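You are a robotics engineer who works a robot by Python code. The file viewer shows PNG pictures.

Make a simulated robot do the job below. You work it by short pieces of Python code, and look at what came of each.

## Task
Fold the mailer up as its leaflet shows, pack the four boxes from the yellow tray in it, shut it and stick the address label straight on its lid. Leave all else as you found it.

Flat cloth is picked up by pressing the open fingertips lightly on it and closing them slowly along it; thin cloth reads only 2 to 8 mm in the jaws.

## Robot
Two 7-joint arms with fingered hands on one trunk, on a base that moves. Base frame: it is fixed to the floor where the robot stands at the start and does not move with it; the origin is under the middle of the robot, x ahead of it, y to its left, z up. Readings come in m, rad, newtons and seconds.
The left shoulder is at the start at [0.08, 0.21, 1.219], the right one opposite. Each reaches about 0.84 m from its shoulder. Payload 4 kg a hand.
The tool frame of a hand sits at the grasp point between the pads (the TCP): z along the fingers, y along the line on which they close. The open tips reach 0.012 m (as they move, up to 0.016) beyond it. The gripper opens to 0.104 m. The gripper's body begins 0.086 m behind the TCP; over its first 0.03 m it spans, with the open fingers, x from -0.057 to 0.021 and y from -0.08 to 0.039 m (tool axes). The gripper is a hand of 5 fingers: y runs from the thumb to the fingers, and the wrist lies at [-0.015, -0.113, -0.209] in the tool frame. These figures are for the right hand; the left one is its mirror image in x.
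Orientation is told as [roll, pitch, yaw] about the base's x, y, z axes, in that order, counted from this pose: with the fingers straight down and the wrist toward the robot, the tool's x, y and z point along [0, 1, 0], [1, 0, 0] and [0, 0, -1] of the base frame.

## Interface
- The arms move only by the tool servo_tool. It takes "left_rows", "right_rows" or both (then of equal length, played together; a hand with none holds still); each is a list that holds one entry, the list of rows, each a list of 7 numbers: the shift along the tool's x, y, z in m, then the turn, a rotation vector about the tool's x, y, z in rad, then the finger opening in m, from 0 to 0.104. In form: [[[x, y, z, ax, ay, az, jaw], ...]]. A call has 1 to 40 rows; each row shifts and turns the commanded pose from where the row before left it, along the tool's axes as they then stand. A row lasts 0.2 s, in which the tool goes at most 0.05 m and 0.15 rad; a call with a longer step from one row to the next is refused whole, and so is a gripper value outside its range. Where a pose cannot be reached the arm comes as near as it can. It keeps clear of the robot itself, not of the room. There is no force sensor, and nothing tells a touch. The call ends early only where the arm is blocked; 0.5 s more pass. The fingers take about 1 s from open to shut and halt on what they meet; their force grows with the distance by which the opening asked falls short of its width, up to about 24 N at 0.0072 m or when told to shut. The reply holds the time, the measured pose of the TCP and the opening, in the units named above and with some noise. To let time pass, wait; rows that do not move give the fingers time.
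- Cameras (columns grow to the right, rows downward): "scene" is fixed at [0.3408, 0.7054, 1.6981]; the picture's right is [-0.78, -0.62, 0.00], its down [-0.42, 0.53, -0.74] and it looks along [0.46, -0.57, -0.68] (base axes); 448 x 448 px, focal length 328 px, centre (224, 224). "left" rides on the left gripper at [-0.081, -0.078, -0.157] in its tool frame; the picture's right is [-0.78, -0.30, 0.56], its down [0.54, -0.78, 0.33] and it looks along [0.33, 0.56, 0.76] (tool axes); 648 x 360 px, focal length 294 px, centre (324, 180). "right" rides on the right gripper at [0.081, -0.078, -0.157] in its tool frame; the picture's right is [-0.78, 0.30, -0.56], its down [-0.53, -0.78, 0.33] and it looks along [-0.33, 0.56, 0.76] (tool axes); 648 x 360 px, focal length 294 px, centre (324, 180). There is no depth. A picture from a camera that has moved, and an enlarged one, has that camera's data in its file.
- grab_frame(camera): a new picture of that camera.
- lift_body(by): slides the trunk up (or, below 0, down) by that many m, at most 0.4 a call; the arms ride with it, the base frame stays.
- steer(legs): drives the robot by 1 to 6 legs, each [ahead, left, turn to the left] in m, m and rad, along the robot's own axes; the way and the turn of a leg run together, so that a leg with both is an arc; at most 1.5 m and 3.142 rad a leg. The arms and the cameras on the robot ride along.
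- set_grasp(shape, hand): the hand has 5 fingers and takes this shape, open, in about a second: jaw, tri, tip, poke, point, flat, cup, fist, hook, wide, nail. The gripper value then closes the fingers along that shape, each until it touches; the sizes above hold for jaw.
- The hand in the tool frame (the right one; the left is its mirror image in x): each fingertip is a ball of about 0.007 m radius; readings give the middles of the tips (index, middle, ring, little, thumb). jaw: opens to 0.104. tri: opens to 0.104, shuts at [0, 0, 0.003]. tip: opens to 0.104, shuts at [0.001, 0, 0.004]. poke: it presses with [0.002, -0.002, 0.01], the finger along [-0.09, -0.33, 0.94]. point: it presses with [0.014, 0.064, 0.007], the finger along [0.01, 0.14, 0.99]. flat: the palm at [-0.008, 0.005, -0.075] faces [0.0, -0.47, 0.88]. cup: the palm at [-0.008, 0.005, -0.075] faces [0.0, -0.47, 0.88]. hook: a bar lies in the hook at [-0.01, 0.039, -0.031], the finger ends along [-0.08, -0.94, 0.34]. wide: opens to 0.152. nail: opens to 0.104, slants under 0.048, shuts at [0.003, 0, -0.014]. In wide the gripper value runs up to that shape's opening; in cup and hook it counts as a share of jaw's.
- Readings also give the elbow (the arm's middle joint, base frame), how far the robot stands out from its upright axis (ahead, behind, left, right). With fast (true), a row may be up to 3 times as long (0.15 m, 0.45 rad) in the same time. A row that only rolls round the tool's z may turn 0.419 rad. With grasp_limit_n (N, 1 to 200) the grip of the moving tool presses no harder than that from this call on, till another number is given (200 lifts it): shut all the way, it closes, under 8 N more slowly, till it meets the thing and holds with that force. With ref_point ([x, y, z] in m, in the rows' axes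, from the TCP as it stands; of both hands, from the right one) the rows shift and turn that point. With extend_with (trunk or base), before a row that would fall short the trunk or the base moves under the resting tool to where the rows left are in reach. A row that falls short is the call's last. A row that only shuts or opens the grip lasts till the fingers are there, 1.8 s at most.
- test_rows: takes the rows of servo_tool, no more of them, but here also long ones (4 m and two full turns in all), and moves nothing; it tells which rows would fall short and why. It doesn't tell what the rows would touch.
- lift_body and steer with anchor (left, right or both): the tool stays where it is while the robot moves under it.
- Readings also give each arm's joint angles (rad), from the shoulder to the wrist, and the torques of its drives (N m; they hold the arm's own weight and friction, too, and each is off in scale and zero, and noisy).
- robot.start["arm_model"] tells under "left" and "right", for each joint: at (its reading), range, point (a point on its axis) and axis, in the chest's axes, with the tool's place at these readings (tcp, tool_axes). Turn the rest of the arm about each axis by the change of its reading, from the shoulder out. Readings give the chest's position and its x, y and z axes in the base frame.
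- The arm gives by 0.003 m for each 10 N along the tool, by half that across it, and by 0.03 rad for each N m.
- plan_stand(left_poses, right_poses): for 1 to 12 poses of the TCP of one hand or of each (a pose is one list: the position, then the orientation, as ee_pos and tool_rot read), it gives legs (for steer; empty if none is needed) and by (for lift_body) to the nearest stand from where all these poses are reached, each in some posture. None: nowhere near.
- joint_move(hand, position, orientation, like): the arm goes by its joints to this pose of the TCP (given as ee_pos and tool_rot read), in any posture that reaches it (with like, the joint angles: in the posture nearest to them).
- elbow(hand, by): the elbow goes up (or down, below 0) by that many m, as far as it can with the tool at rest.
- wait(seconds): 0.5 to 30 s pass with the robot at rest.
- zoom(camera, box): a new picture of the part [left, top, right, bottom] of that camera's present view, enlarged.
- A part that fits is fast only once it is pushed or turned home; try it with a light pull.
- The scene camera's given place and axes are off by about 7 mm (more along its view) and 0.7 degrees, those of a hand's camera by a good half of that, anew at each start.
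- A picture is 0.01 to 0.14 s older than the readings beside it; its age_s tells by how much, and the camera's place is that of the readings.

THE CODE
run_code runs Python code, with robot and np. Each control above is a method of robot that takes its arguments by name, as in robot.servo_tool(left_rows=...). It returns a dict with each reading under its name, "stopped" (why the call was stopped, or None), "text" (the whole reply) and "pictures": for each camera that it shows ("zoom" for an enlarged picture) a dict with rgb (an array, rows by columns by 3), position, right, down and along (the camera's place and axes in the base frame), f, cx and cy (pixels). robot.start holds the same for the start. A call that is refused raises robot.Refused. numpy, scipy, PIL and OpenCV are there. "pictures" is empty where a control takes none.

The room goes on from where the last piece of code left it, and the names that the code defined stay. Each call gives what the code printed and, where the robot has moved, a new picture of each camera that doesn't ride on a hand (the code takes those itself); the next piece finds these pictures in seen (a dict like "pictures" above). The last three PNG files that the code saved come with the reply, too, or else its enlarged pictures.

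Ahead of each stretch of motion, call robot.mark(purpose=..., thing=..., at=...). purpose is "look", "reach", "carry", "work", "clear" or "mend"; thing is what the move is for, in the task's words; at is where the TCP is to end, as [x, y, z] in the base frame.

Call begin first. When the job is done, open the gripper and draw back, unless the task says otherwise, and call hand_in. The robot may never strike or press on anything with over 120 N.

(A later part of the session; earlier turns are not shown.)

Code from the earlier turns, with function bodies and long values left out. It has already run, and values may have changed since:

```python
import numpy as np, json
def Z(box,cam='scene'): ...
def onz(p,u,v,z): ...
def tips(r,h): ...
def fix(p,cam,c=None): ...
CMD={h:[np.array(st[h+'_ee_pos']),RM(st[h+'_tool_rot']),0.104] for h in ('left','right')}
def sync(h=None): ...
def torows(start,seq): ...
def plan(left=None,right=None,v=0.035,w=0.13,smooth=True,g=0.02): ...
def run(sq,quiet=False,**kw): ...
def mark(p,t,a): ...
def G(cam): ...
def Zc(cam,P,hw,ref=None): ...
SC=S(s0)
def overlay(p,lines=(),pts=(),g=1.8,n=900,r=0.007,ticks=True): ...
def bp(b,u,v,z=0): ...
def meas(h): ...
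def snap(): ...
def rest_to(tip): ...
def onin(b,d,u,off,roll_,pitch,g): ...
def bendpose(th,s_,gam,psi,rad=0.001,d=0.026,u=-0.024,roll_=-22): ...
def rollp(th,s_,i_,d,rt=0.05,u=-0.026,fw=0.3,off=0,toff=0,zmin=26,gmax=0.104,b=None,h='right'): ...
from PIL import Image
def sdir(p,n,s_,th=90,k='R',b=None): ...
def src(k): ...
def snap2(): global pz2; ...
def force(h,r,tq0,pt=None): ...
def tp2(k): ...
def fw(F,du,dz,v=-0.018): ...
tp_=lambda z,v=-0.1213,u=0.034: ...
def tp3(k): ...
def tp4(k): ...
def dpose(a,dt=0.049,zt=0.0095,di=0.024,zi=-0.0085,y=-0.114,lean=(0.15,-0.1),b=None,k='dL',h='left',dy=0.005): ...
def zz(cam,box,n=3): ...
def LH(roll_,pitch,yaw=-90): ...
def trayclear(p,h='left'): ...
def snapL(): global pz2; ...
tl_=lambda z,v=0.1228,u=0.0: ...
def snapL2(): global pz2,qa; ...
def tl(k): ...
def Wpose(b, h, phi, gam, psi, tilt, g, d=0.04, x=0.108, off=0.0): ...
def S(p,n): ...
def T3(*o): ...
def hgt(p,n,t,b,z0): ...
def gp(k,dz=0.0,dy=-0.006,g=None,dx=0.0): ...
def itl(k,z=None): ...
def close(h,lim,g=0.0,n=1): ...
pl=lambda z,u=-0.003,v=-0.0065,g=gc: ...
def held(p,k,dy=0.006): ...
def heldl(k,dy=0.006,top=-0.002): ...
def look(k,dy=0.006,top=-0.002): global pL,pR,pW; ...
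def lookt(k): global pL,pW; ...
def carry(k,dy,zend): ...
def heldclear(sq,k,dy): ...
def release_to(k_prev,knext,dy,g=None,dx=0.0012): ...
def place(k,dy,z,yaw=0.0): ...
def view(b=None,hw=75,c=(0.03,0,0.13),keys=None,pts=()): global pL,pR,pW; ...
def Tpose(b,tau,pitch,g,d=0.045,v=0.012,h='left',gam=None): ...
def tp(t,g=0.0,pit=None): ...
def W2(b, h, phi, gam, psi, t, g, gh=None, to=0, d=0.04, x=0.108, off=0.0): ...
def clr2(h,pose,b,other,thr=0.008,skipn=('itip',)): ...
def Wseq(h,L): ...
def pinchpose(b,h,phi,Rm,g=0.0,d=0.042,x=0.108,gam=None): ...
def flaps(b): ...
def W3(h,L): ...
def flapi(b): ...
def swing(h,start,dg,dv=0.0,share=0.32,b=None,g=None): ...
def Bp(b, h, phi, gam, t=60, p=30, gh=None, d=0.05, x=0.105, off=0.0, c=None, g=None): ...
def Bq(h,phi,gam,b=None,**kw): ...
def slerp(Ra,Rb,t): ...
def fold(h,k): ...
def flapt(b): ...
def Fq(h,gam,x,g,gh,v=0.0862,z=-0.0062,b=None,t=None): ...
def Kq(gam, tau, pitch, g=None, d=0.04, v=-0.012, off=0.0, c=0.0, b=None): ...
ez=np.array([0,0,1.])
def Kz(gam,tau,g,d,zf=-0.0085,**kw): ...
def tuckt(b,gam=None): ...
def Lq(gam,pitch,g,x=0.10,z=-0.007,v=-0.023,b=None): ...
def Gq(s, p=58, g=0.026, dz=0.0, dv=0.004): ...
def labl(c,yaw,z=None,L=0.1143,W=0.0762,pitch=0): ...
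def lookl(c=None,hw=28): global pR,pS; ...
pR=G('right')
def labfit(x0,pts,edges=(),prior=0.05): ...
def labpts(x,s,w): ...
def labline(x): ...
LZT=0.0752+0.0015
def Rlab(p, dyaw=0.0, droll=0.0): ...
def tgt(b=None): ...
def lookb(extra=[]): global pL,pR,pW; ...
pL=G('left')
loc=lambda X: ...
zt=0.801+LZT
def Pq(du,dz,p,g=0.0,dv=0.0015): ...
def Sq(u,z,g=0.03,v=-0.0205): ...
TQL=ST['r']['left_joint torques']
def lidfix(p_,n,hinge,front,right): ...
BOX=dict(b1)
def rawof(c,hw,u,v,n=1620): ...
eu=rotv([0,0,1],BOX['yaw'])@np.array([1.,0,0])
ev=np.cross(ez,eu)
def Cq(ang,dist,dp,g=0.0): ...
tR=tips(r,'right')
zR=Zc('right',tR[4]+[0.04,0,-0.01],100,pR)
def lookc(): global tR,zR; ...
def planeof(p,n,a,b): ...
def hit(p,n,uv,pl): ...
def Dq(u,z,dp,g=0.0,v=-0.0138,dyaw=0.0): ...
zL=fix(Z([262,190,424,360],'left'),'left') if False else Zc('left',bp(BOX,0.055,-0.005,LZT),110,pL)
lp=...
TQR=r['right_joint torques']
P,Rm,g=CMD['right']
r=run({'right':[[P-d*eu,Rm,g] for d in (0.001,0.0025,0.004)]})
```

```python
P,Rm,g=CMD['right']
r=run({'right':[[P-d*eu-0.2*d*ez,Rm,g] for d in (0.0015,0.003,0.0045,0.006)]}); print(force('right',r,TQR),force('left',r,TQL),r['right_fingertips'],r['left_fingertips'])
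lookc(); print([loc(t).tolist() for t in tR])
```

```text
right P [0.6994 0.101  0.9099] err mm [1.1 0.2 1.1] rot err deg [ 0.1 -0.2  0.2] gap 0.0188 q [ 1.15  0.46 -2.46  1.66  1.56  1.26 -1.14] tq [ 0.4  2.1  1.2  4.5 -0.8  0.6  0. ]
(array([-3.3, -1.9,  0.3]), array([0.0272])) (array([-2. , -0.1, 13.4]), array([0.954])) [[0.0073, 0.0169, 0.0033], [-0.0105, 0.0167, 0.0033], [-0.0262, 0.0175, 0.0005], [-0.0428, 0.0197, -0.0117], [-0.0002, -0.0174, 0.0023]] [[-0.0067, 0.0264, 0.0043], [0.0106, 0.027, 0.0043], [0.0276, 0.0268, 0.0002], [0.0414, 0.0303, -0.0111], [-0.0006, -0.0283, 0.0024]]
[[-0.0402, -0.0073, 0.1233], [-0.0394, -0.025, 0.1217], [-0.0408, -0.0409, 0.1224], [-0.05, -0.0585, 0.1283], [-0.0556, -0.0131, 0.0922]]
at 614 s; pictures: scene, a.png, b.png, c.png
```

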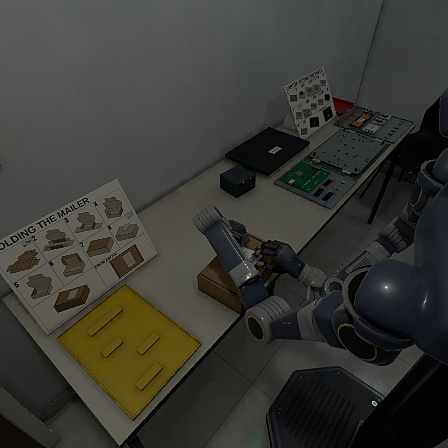

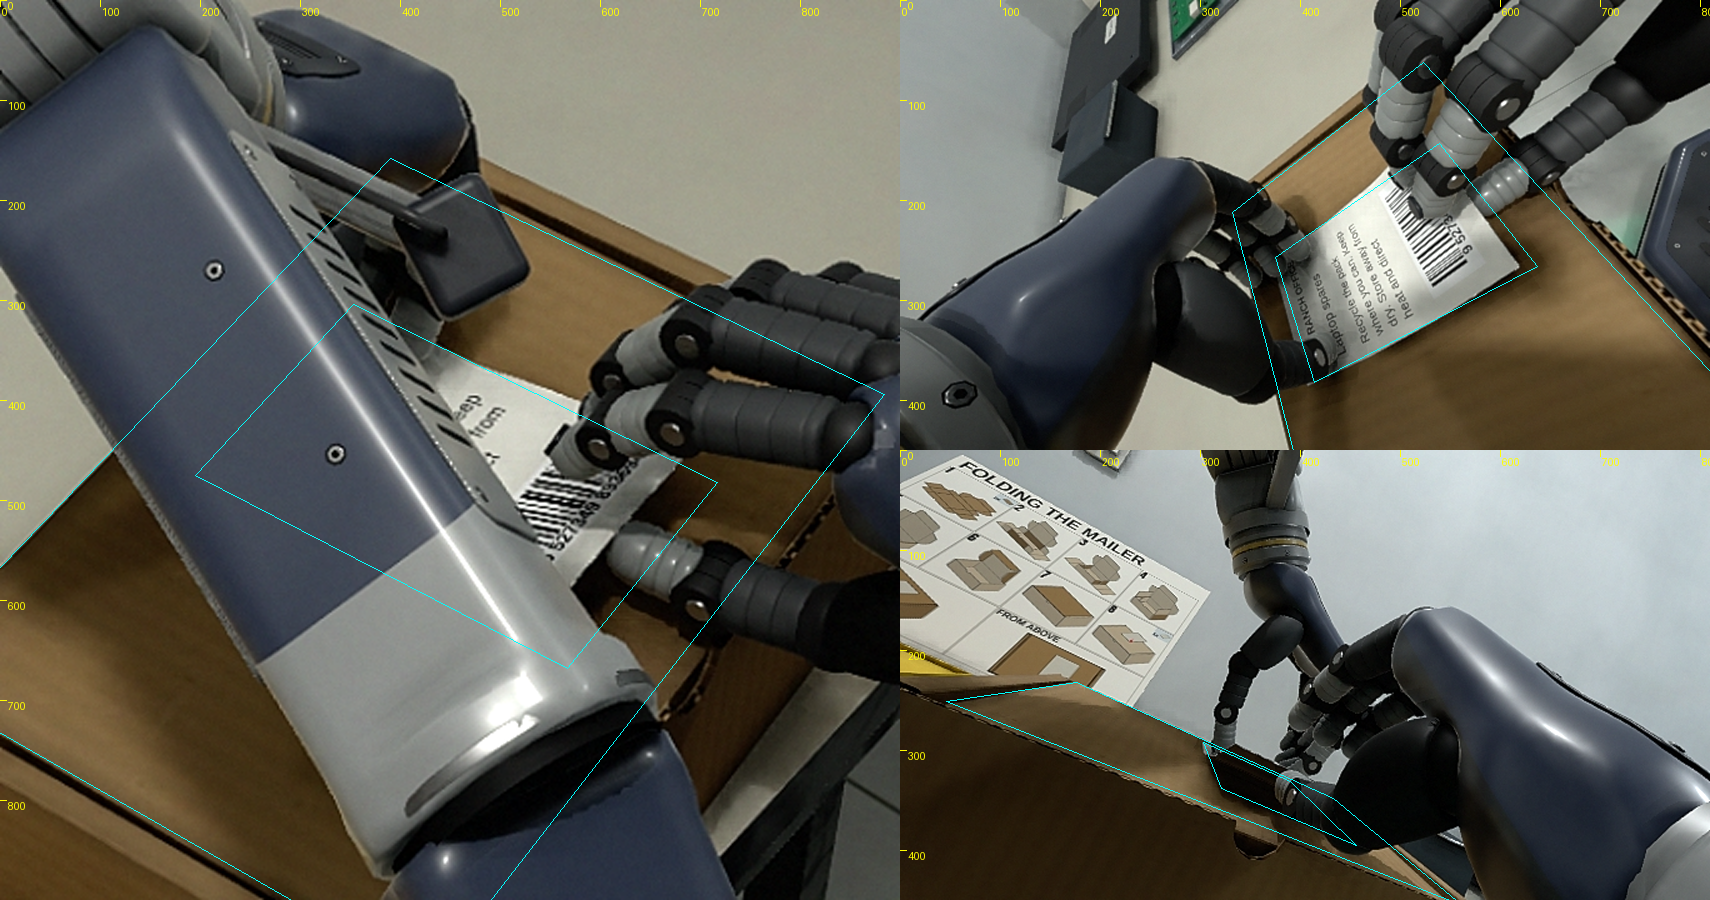

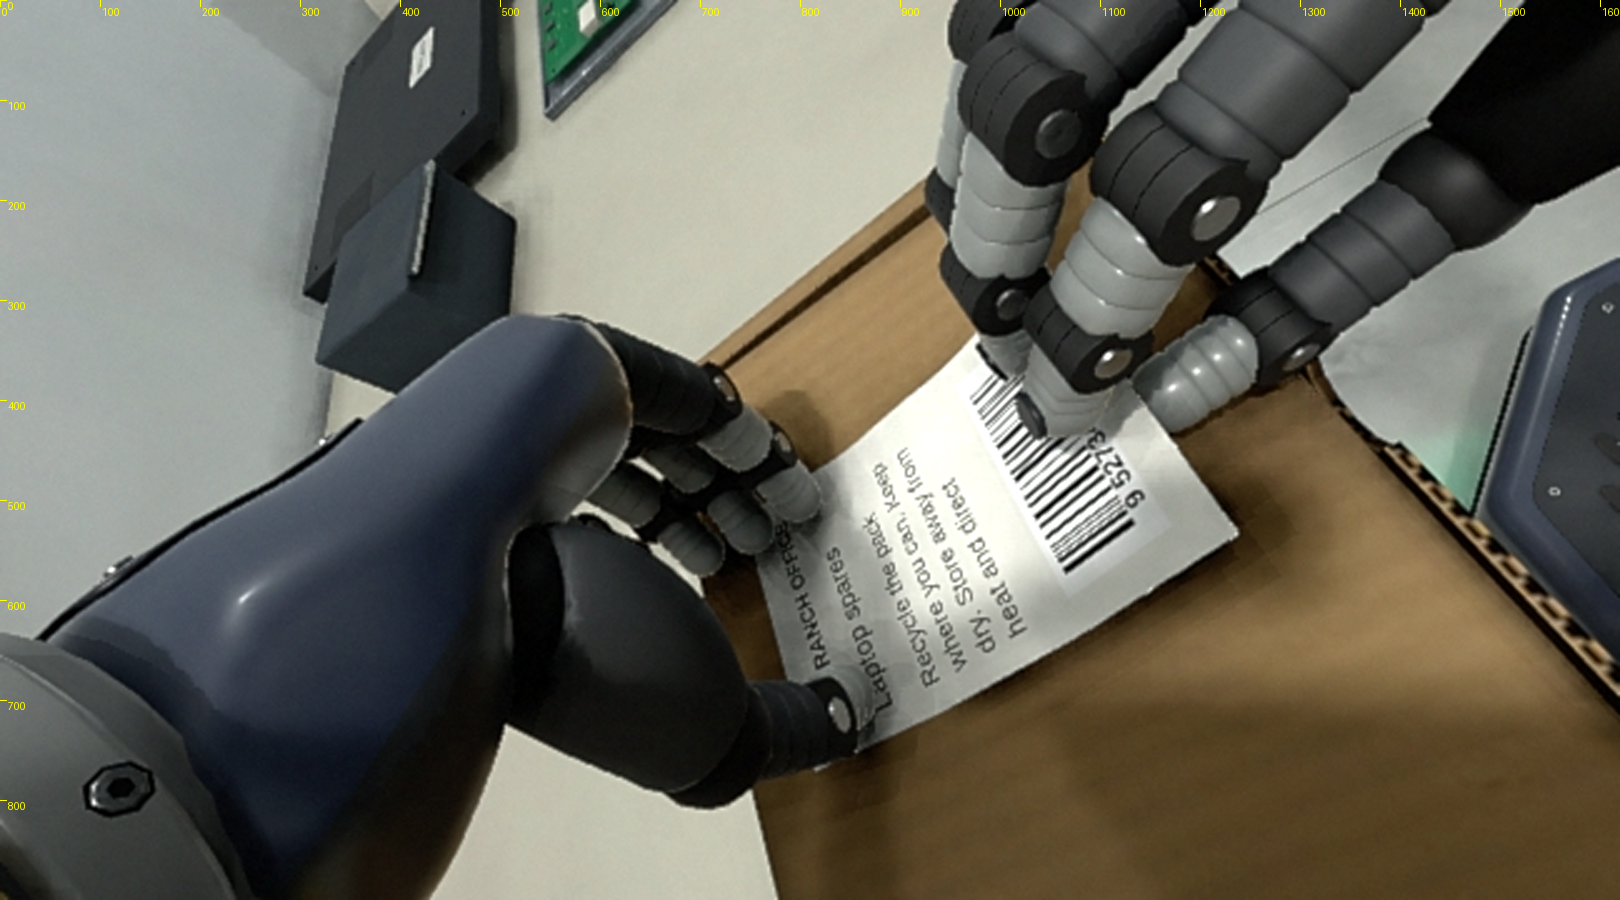

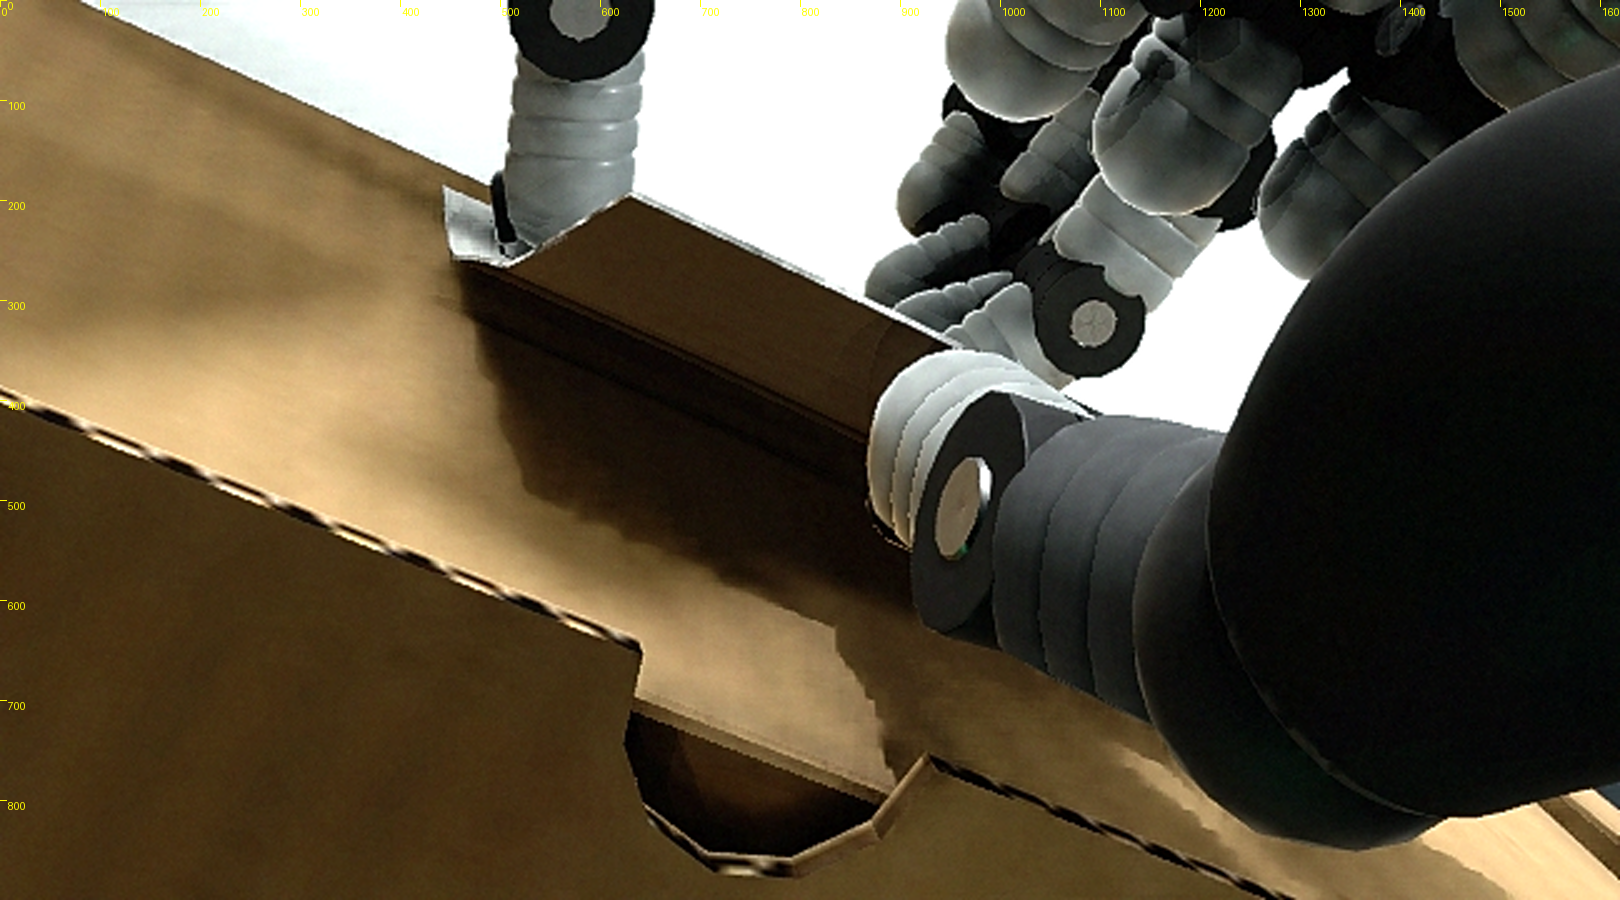

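```python
P,Rm,g=CMD['right']
r=run({'right':[[P-d*eu,Rm,g] for d in (0.0018,0.0035,0.0053,0.007)]}); print(force('right',r,TQR),force('left',r,TQL),r['right_fingertips'],r['left_fingertips'])
lookc(); print([loc(t).tolist() for t in tR])
```

```text
right P [0.6905 0.1009 0.9107] err mm [-0.8  0.5  1.9] rot err deg [ 0.1 -0.2  0.3] gap 0.0188 q [ 1.16  0.46 -2.5   1.68  1.56  1.28 -1.14] tq [ 0.8  2.1  1.   4.4 -0.8  0.8 -0. ]
(array([-1.8, -0.6,  0.4]), array([0.0247])) (array([-2.4,  0.9, 13.3]), array([0.2528])) [[0.0073, 0.0169, 0.0033], [-0.0105, 0.0167, 0.0033], [-0.0262, 0.0175, 0.0005], [-0.0428, 0.0197, -0.0117], [-0.0002, -0.0174, 0.0023]] [[-0.0067, 0.0264, 0.0043], [0.0106, 0.027, 0.0043], [0.0276, 0.0268, 0.0002], [0.0414, 0.0303, -0.0111], [-0.0006, -0.0283, 0.0024]]
[[-0.0491, -0.0068, 0.1241], [-0.0483, -0.0245, 0.1225], [-0.0497, -0.0404, 0.1231], [-0.0589, -0.058, 0.129], [-0.0645, -0.0126, 0.093]]
at 615 s; pictures: scene, a.png, b.png, c.png
```

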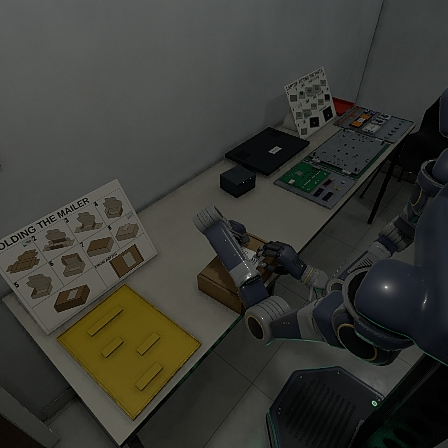

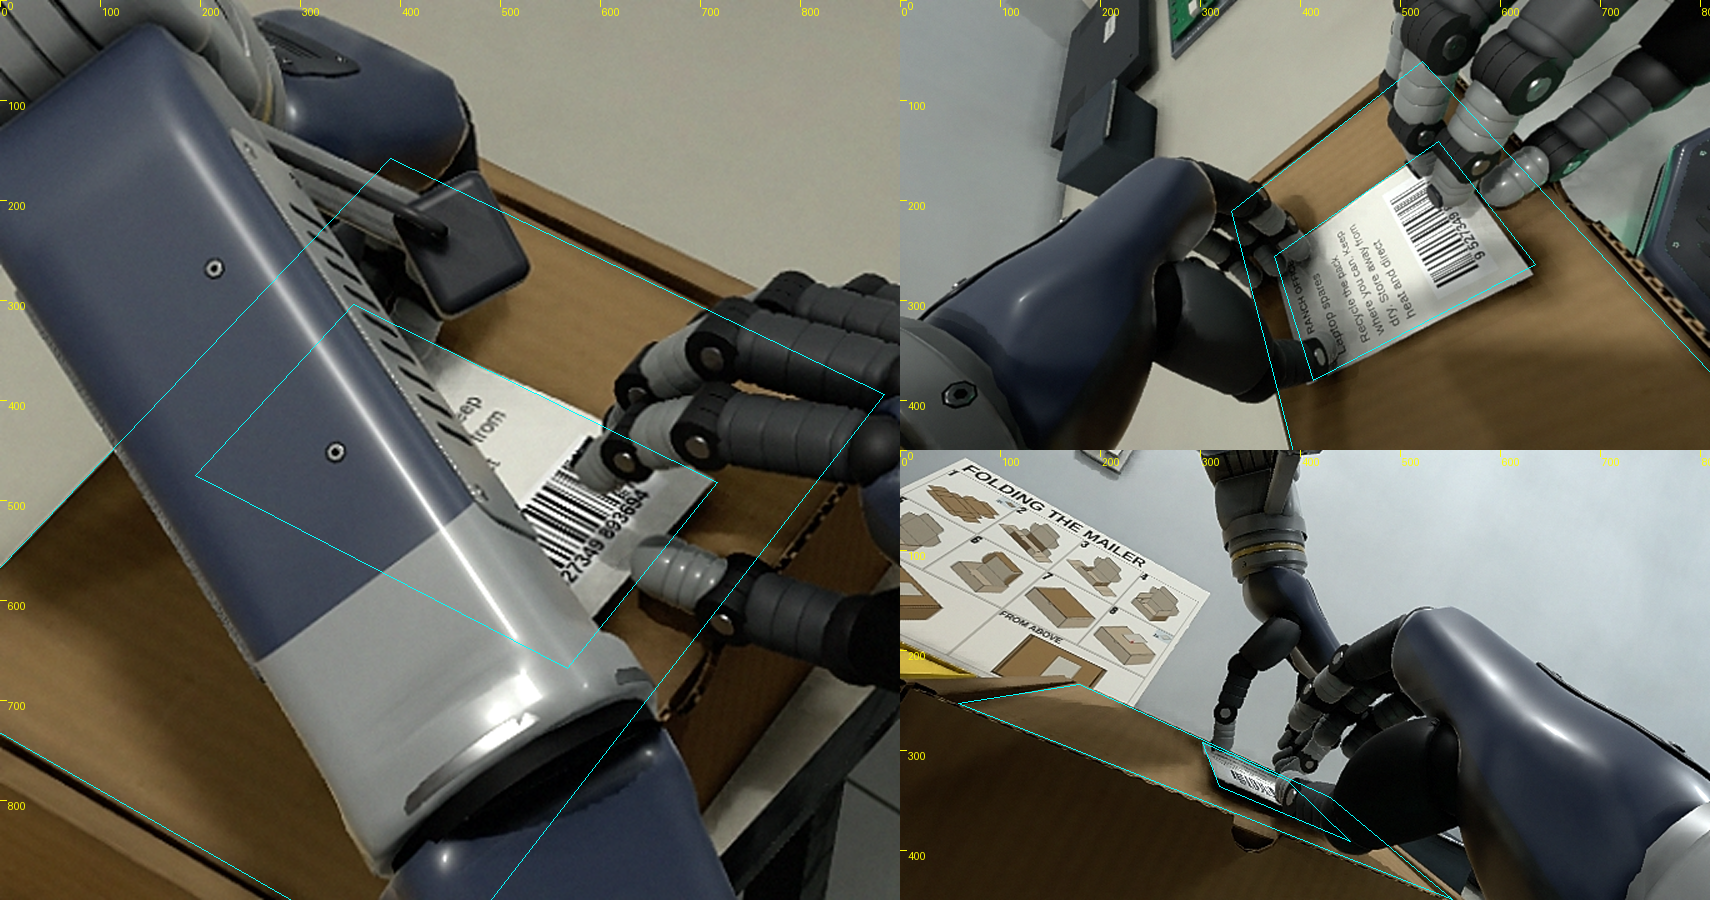

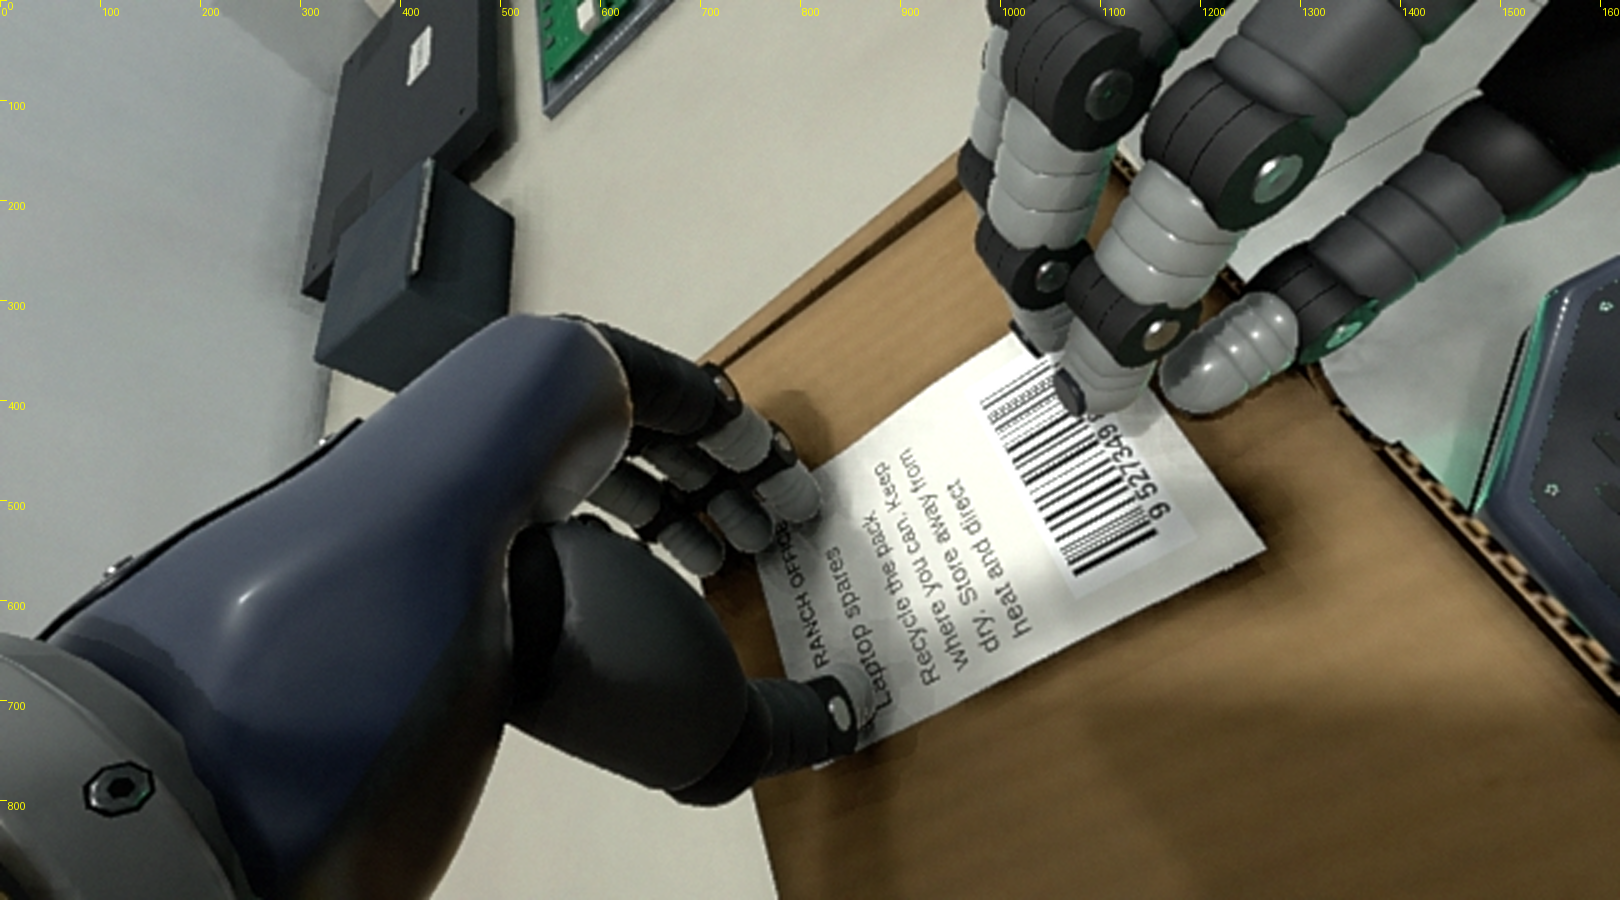

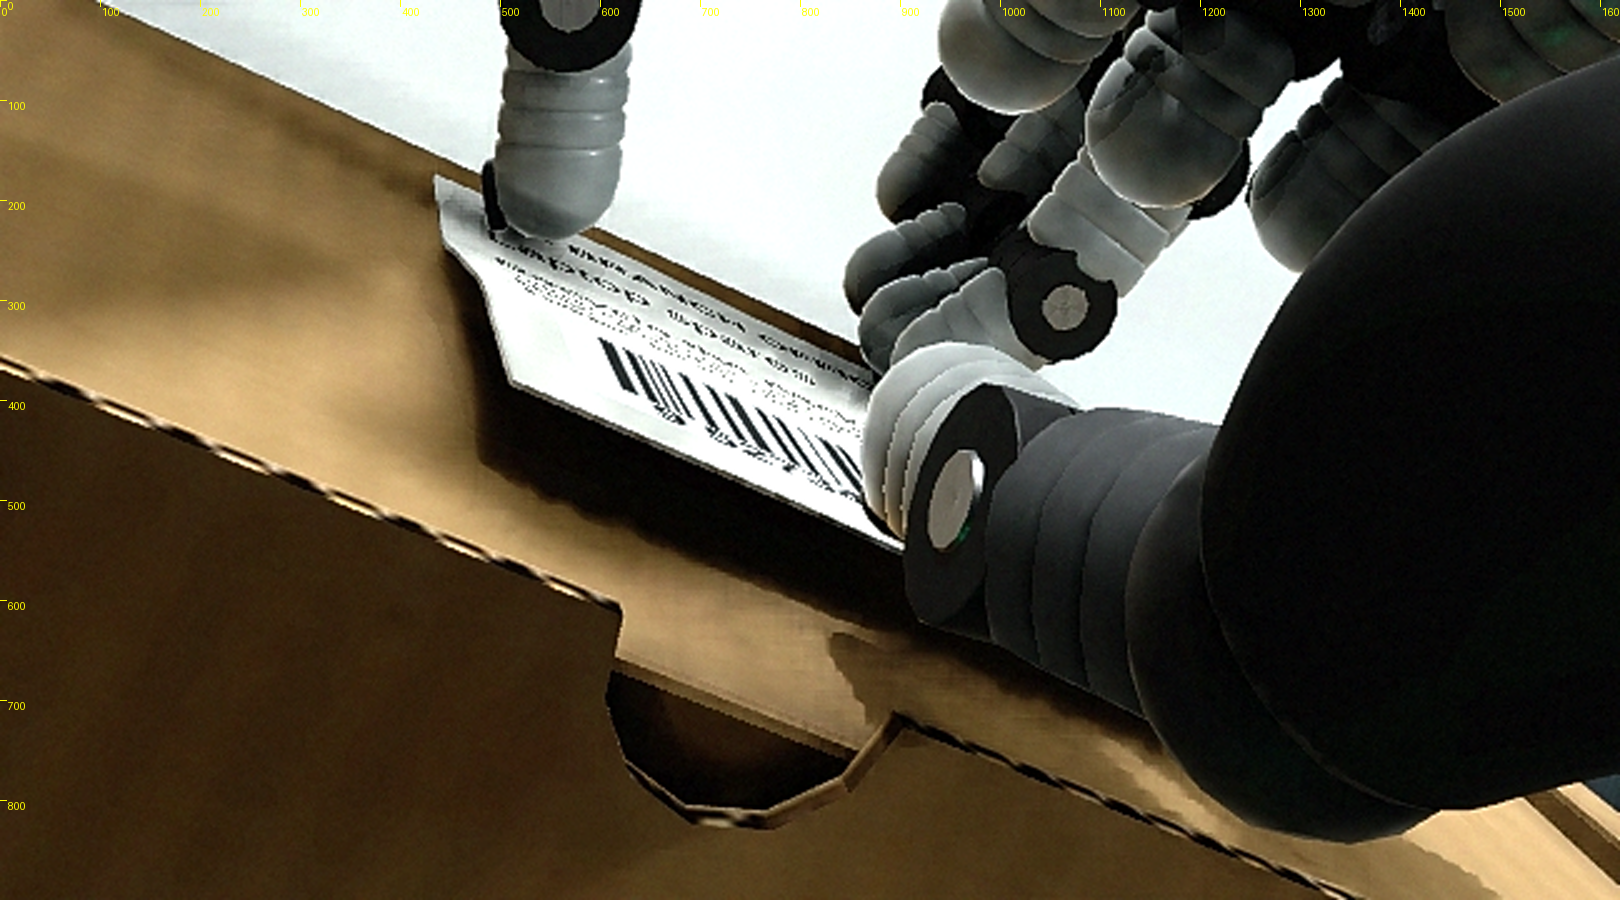

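```python
pW=Zc('scene',bp(BOX,-0.06,0.0,0.03),50,SC); pL=G('left')
Image.fromarray(overlay(pW,[],[],n=1300,g=2.4)).save('a.png'); Image.fromarray(overlay(pL,[],[],n=1620,g=1.6)).save('b.png')
print(loc(T3((pL,1620,1267,549),(zR,1620,513,383))))
print([loc(onz(pL,u*S(pL,1620),v*S(pL,1620),zt+0.0005)).tolist() for u,v in ((815,770),(760,575),(785,680),(820,468),(930,722))])
print(lidfix(pL,1620,((752,795),(778,899)),((1425,472),(1619,672),(1300,348)),((722,368),(950,190))))
```

```text
[0.6928 0.1356 0.8803] [0.0003, 0.0003]
[-0.0543  0.021   0.0793]
[[0.0613, 0.0184, 0.0772], [0.0598, -0.0377, 0.0772], [0.0621, -0.006, 0.0772], [0.0291, -0.0569, 0.0772], [0.0271, 0.0208, 0.0772]]
(array([[0.0825, 0.0166],
       [0.0827, 0.0413]]), array([[-0.084 ,  0.0214],
       [-0.0838,  0.0607],
       [-0.0835, -0.0122]]), array([[ 0.0499, -0.116 ],
       [-0.0453, -0.1144]]))
at 615 s; pictures: a.png, b.png
```

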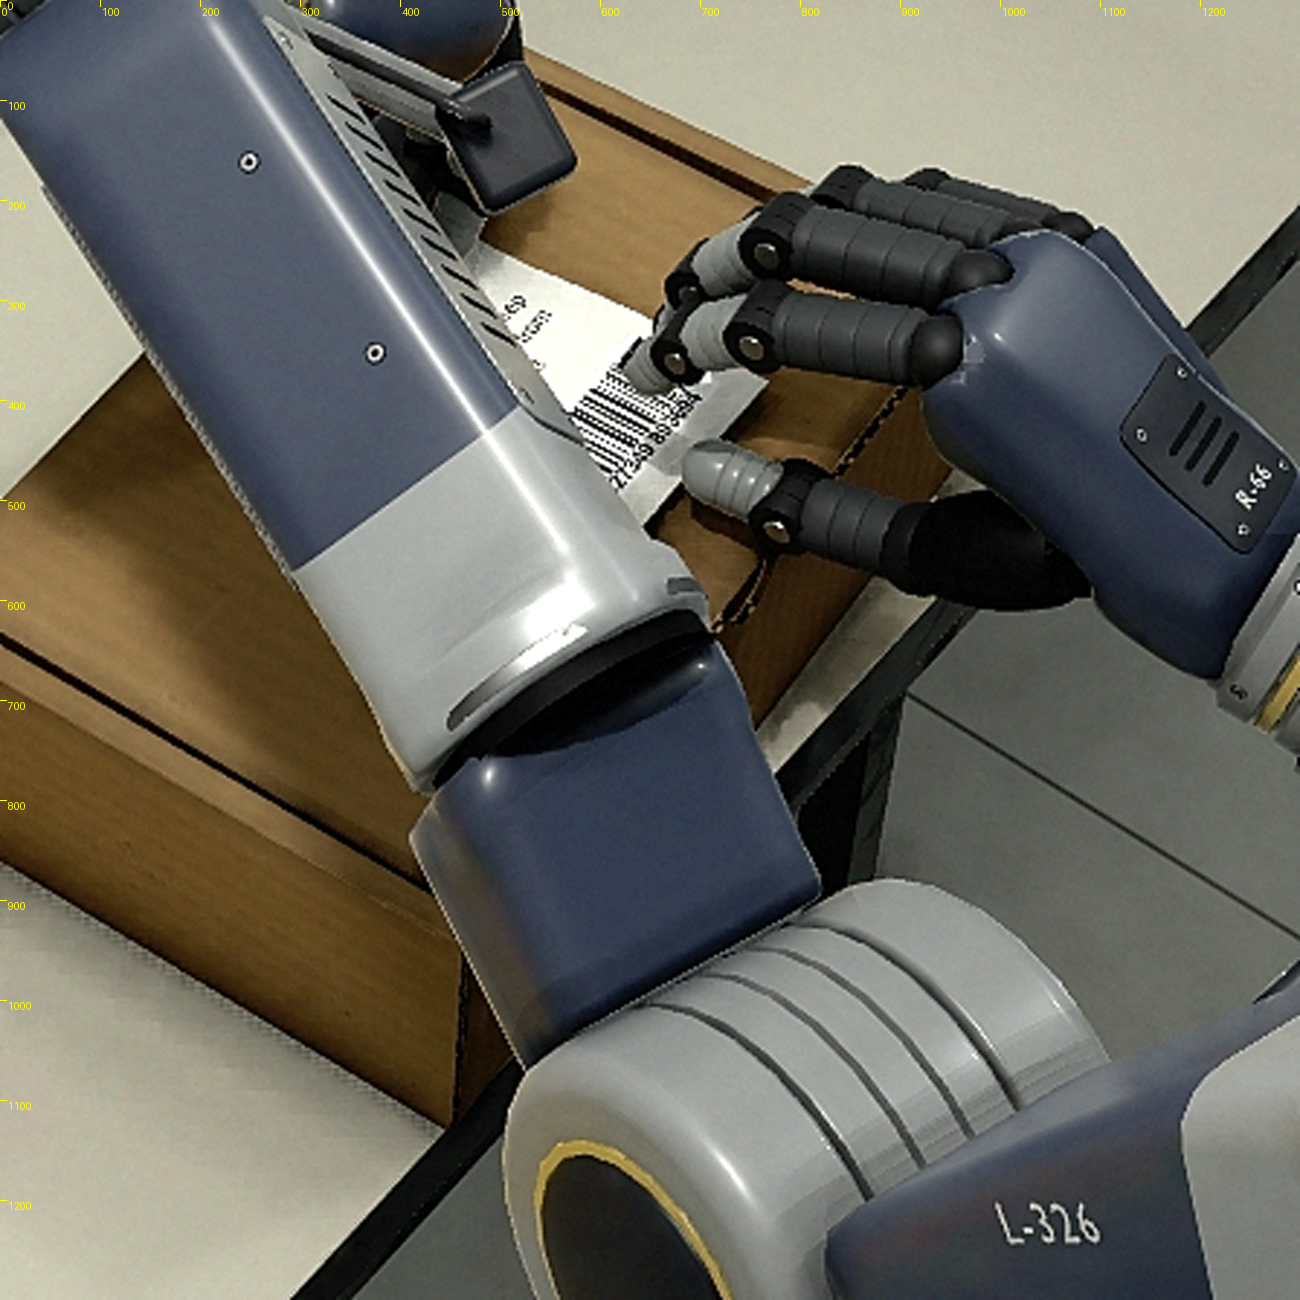

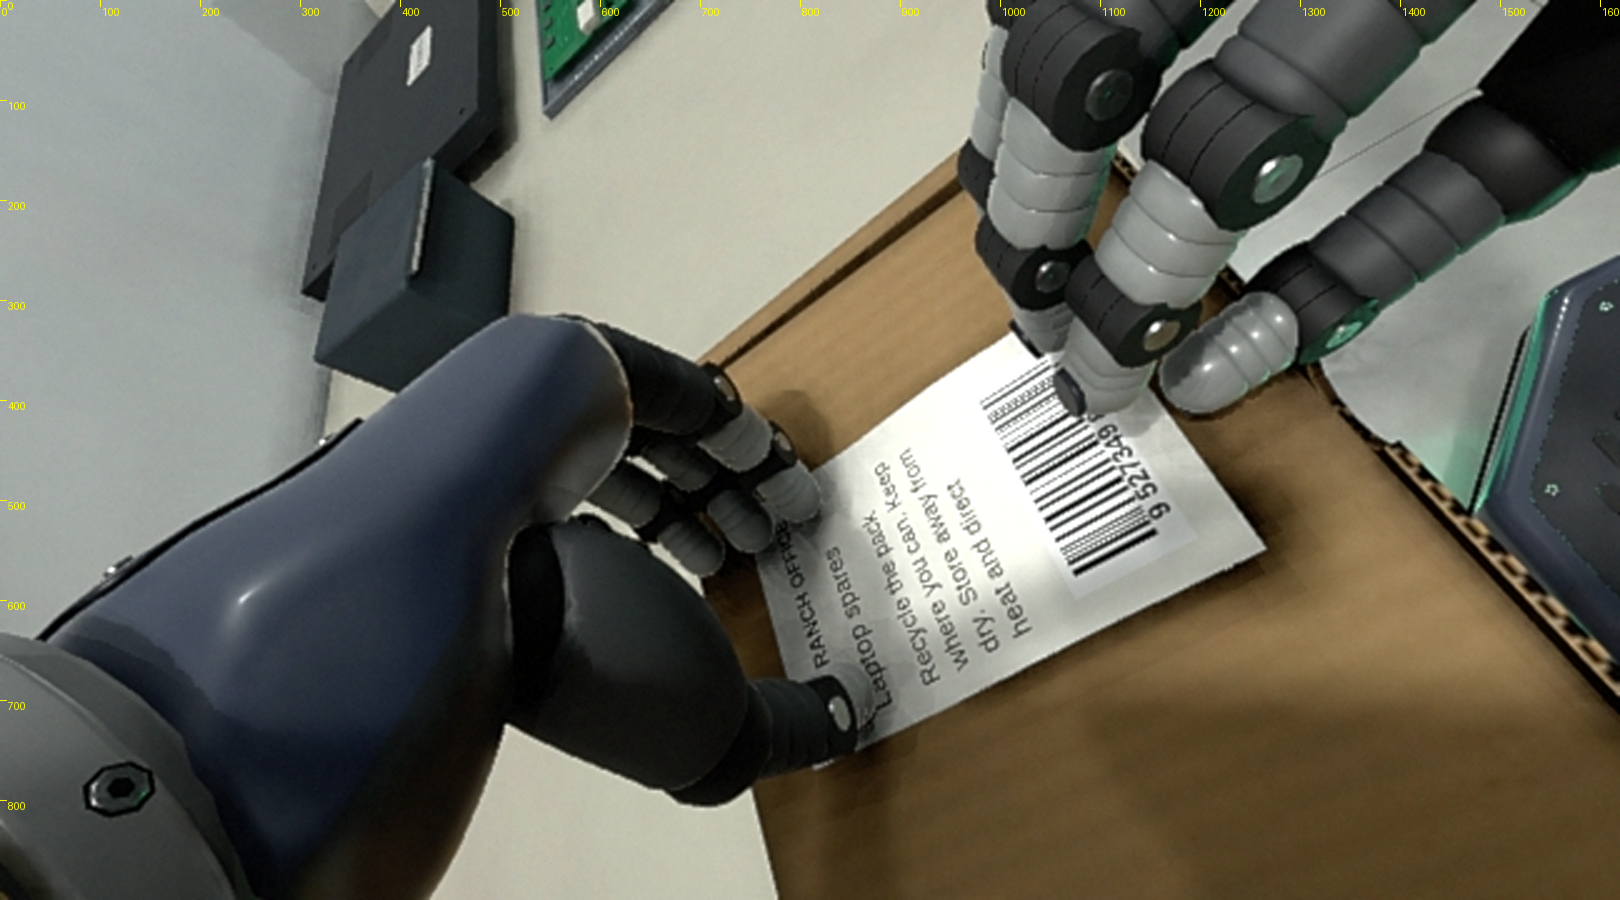

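```python
P,Rm,g=CMD['right']
RE=(P-0.085*eu-0.06*ev+0.018*ez,Rm,0.08)
rp=[(P-0.018*eu-0.003*ev+0.005*ez,Rm,0.02),(P-0.05*eu-0.025*ev+0.014*ez,Rm,0.04),RE]
rs=plan(right=rp,v=0.016,g=0.015)['right']; print(len(rs),robot.test_rows(right_rows=[torows(CMD['right'],rs)])['text'][:100])
VC=-0.0185
def step(u0,u1,g0):
    return [list(Sq(u0+(u1-u0)*t,z,g0+(0.004-g0)*k,VC)) for t,z,k in ((0,0.088,0),(0.1,0.095,0.1),(0.35,0.099,0.5),(0.65,0.100,0.9),(0.9,0.098,1),(1,0.094,1),(1,0.090,1),(1,0.086,1),(1,0.0825,1))]
ls=step(0.043,0.050,0.04)
n=max(len(rs),len(ls)); rs=plan(right=rp,v=0.016,g=0.015)['right']; rs=rs+[rs[-1]]*(n-len(rs)); ls=ls+[ls[-1]]*(n-len(ls))
for a,b in zip(ls,rs): print(clr2('right',b,BOX,a,thr=0.008,skipn=()),end='|')
mark('work','address label',ls[-1][0])
r=run({'left':ls,'right':rs}); print(force('left',r,TQL),[loc(t).tolist() for t in tips(r,'left')])
def lookd():
    global pL,pR,zR
    pL=G('left'); pR=G('right'); zR=Zc('right',bp(BOX,0,-0.02,0.08),56,pR)
    Image.fromarray(np.vstack([overlay(pL,tgt(),[],n=1296,g=1.6),overlay(zR,[],[],n=1296,g=2.2)])).save('a.png')
lookd()
```

```text
9 right hand would fall short: row 5, 6, 7, 8, 9 (row 5: joint 3, 6 at its end (1 is at the shoulder);
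 | | | | | | | | |left P [0.7969 0.1023 0.8989] err mm [-2.7 -1.2 15.4] rot err deg [-0.1  0.1 -0.3] gap 0.0061 q [-0.16  0.8  -0.16  1.11  0.72 -1.61 -1.08] tq [ 1.2 13.4  0.6  5.4  0.6  0.4 -0.1]
right P [0.6501 0.0798 0.9221] err mm [39.4 45.2 -4.7] rot err deg [ 0.1  0.1 -0.2] gap 0.0412 q [ 0.43  0.86 -2.56  1.8   2.07  2.01 -1.04] tq [ 0.9  6.1  1.8  3.1 -0.7  0.7 -0. ]
(array([-0.9, -0.5,  0.6]), array([0.0945])) [[0.0412, -0.0251, 0.0952], [0.0585, -0.0271, 0.0946], [0.0738, -0.0305, 0.0972], [0.0892, -0.0317, 0.1095], [0.0472, -0.0155, 0.098]]
at 617 s; pictures: scene, a.png
```

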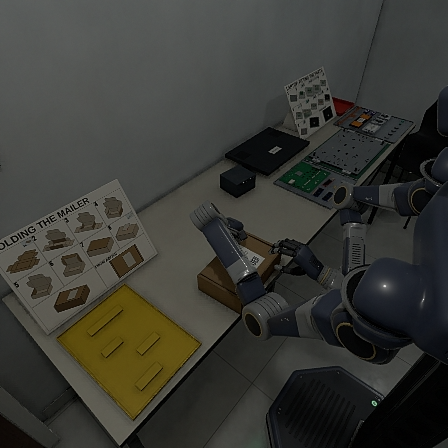

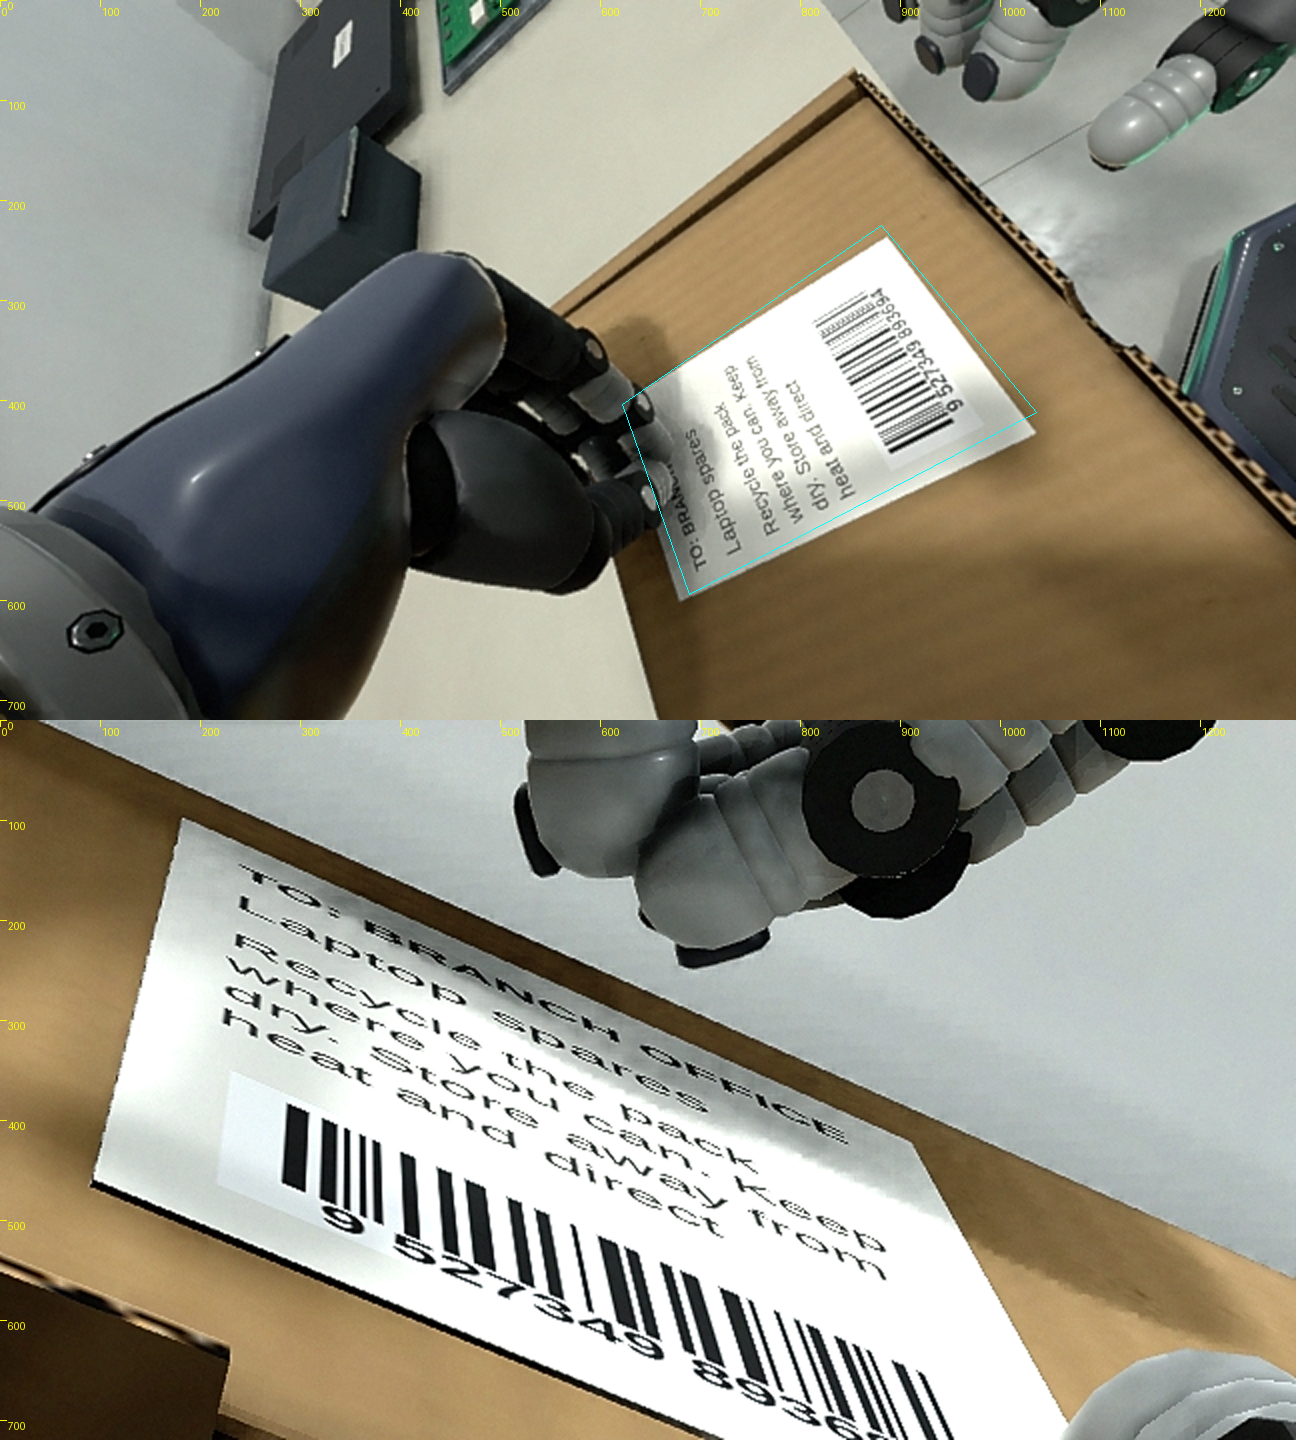

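```python
print(r['text'][:1200])
for h in ('left','right'):
    print(h,robot.test_rows(**{h+'_rows':[[[0,0,0,0,0,0,0.004 if h=='left' else 0.04]]]})['text'][:600])
print(ls[4][0],rs[4][0])
```

```text
clock: 617.3
left_ee_pos: [0.7969, 0.1023, 0.8989]
left_tool_rot: [-0.002, -0.002, -1.507]
left_finger_gap: 0.0061
left_shape: wide
left_fingertips: [[-0.006, 0.0056, 0.0027], [0.0113, 0.0075, 0.0033], [0.0266, 0.0108, 0.0007], [0.042, 0.012, -0.0117], [-0.0001, -0.004, -0.0001]]
left_joint angles: [-0.155, 0.796, -0.162, 1.107, 0.717, -1.614, -1.08]
left_joint torques: [1.22, 13.4, 0.64, 5.39, 0.6, 0.4, -0.09]
left_elbow: [0.5384, 0.3054, 0.9962]
right_ee_pos: [0.6501, 0.0798, 0.9221]
right_tool_rot: [0.183, -1.113, -0.055]
right_finger_gap: 0.0412
right_shape: jaw
right_fingertips: [[0.0063, 0.0283, 0.0038], [-0.0112, 0.0288, 0.0044], [-0.0277, 0.0305, 0.0011], [-0.0417, 0.0323, -0.0116], [0.0001, -0.0305, 0.0025]]
right_joint angles: [0.426, 0.86, -2.562, 1.801, 2.068, 2.012, -1.04]
right_joint torques: [0.86, 6.12, 1.81, 3.13, -0.66, 0.71, -0.02]
right_elbow: [0.5509, -0.1961, 1.0349]
right hand out of reach, approached as far as the arm can: row 5 (row 5: joint 3, 6 at its end (1 is at the shoulder); short by 0.016 m and 0.0 rad)
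left joints allow a turn about the tool's z of: [1.047, -3.316]
right joints allow a turn about the tool's z of: [2.793, 0.0]
trunk travel left (down
left every row is in reach
left fingertips at the last pose, as now bent (base frame): [[0.792, 0.096, 0.895], [0.809, 0.096, 0.895], [0.825, 0.095, 0.897], [0.84, 0.094, 0.91], [0.797, 0.107, 0.898]]
right every row is in reach
right fingertips at the last pose, as now bent (base frame): [[0.666, 0.086, 0.947], [0.668, 0.069, 0.946], [0.667, 0.053, 0.947], [0.658, 0.036, 0.953], [0.64, 0.081, 0.894]]
[0.7989 0.1034 0.899 ] [0.6394 0.0682 0.9234]
at 617 s; pictures: scene
```

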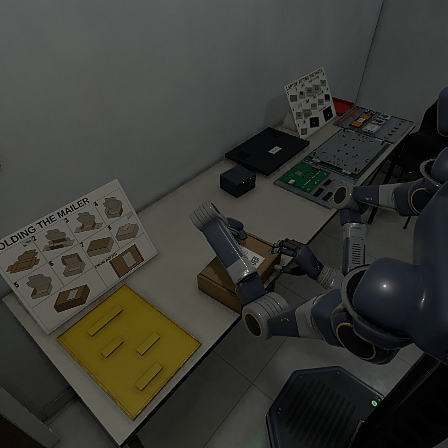

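```python
CMD['left']=[ls[4][0].copy(),ls[4][1].copy(),0.004]; sync('right'); CMD['right'][2]=0.04
def dabs(us,g,u_prev=None,g_prev=None,zp=0.0812):
    out=[]
    for u in us:
        if u_prev is not None:
            out+=[Sq(u_prev,0.0895,g_prev,VC),Sq(u_prev+0.15*(u-u_prev),0.0965,g_prev,VC),Sq(u_prev+0.8*(u-u_prev),0.0975,g,VC)]
        out+=[Sq(u,z,g,VC) for z in (0.092,0.086,zp,zp,zp)]; u_prev,g_prev=u,g
    return [list(q) for q in out]
ls=[list(Sq(0.051,0.097,0.012,VC)),list(Sq(0.051,0.095,0.014,VC))]+dabs([0.051,0.021,-0.014,-0.044],0.014)
t=robot.test_rows(left_rows=[torows(CMD['left'],ls)])['text']; print(len(ls),t[:100])
print(clr2('left',ls[-1],BOX,meas('right'),thr=0.02,skipn=()))
assert 'every row is in reach' in t
mark('work','address label',ls[-1][0])
r=run({'left':ls}); print(force('left',r,TQL),[loc(t).tolist() for t in tips(r,'left')]); lookd()
```

```text
31 every row is in reach
left fingertips at the last pose, as now bent (base frame): [[0.699, 0.09, 0.8
lid:mtip -5, lid:ttip -5, lid:itip -5, tuck:itip 20 HAND:imcp 0
left P [0.7035 0.0956 0.8853] err mm [-2.3 -1.3  3.1] rot err deg [-0.1 -0.  -0.2] gap 0.0149 q [-0.18  0.52 -0.2   1.52  0.68 -1.67 -0.95] tq [ 1.1  6.9 -0.4  2.5 -0.2  0.2 -0.2]
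(array([ 0.7, -0.5, 13.4]), array([2.6042])) [[-0.0529, -0.0331, 0.0806], [-0.036, -0.0341, 0.08], [-0.0182, -0.0337, 0.0831], [-0.0048, -0.0375, 0.0965], [-0.046, -0.0047, 0.0812]]
at 624 s; pictures: scene, a.png
```

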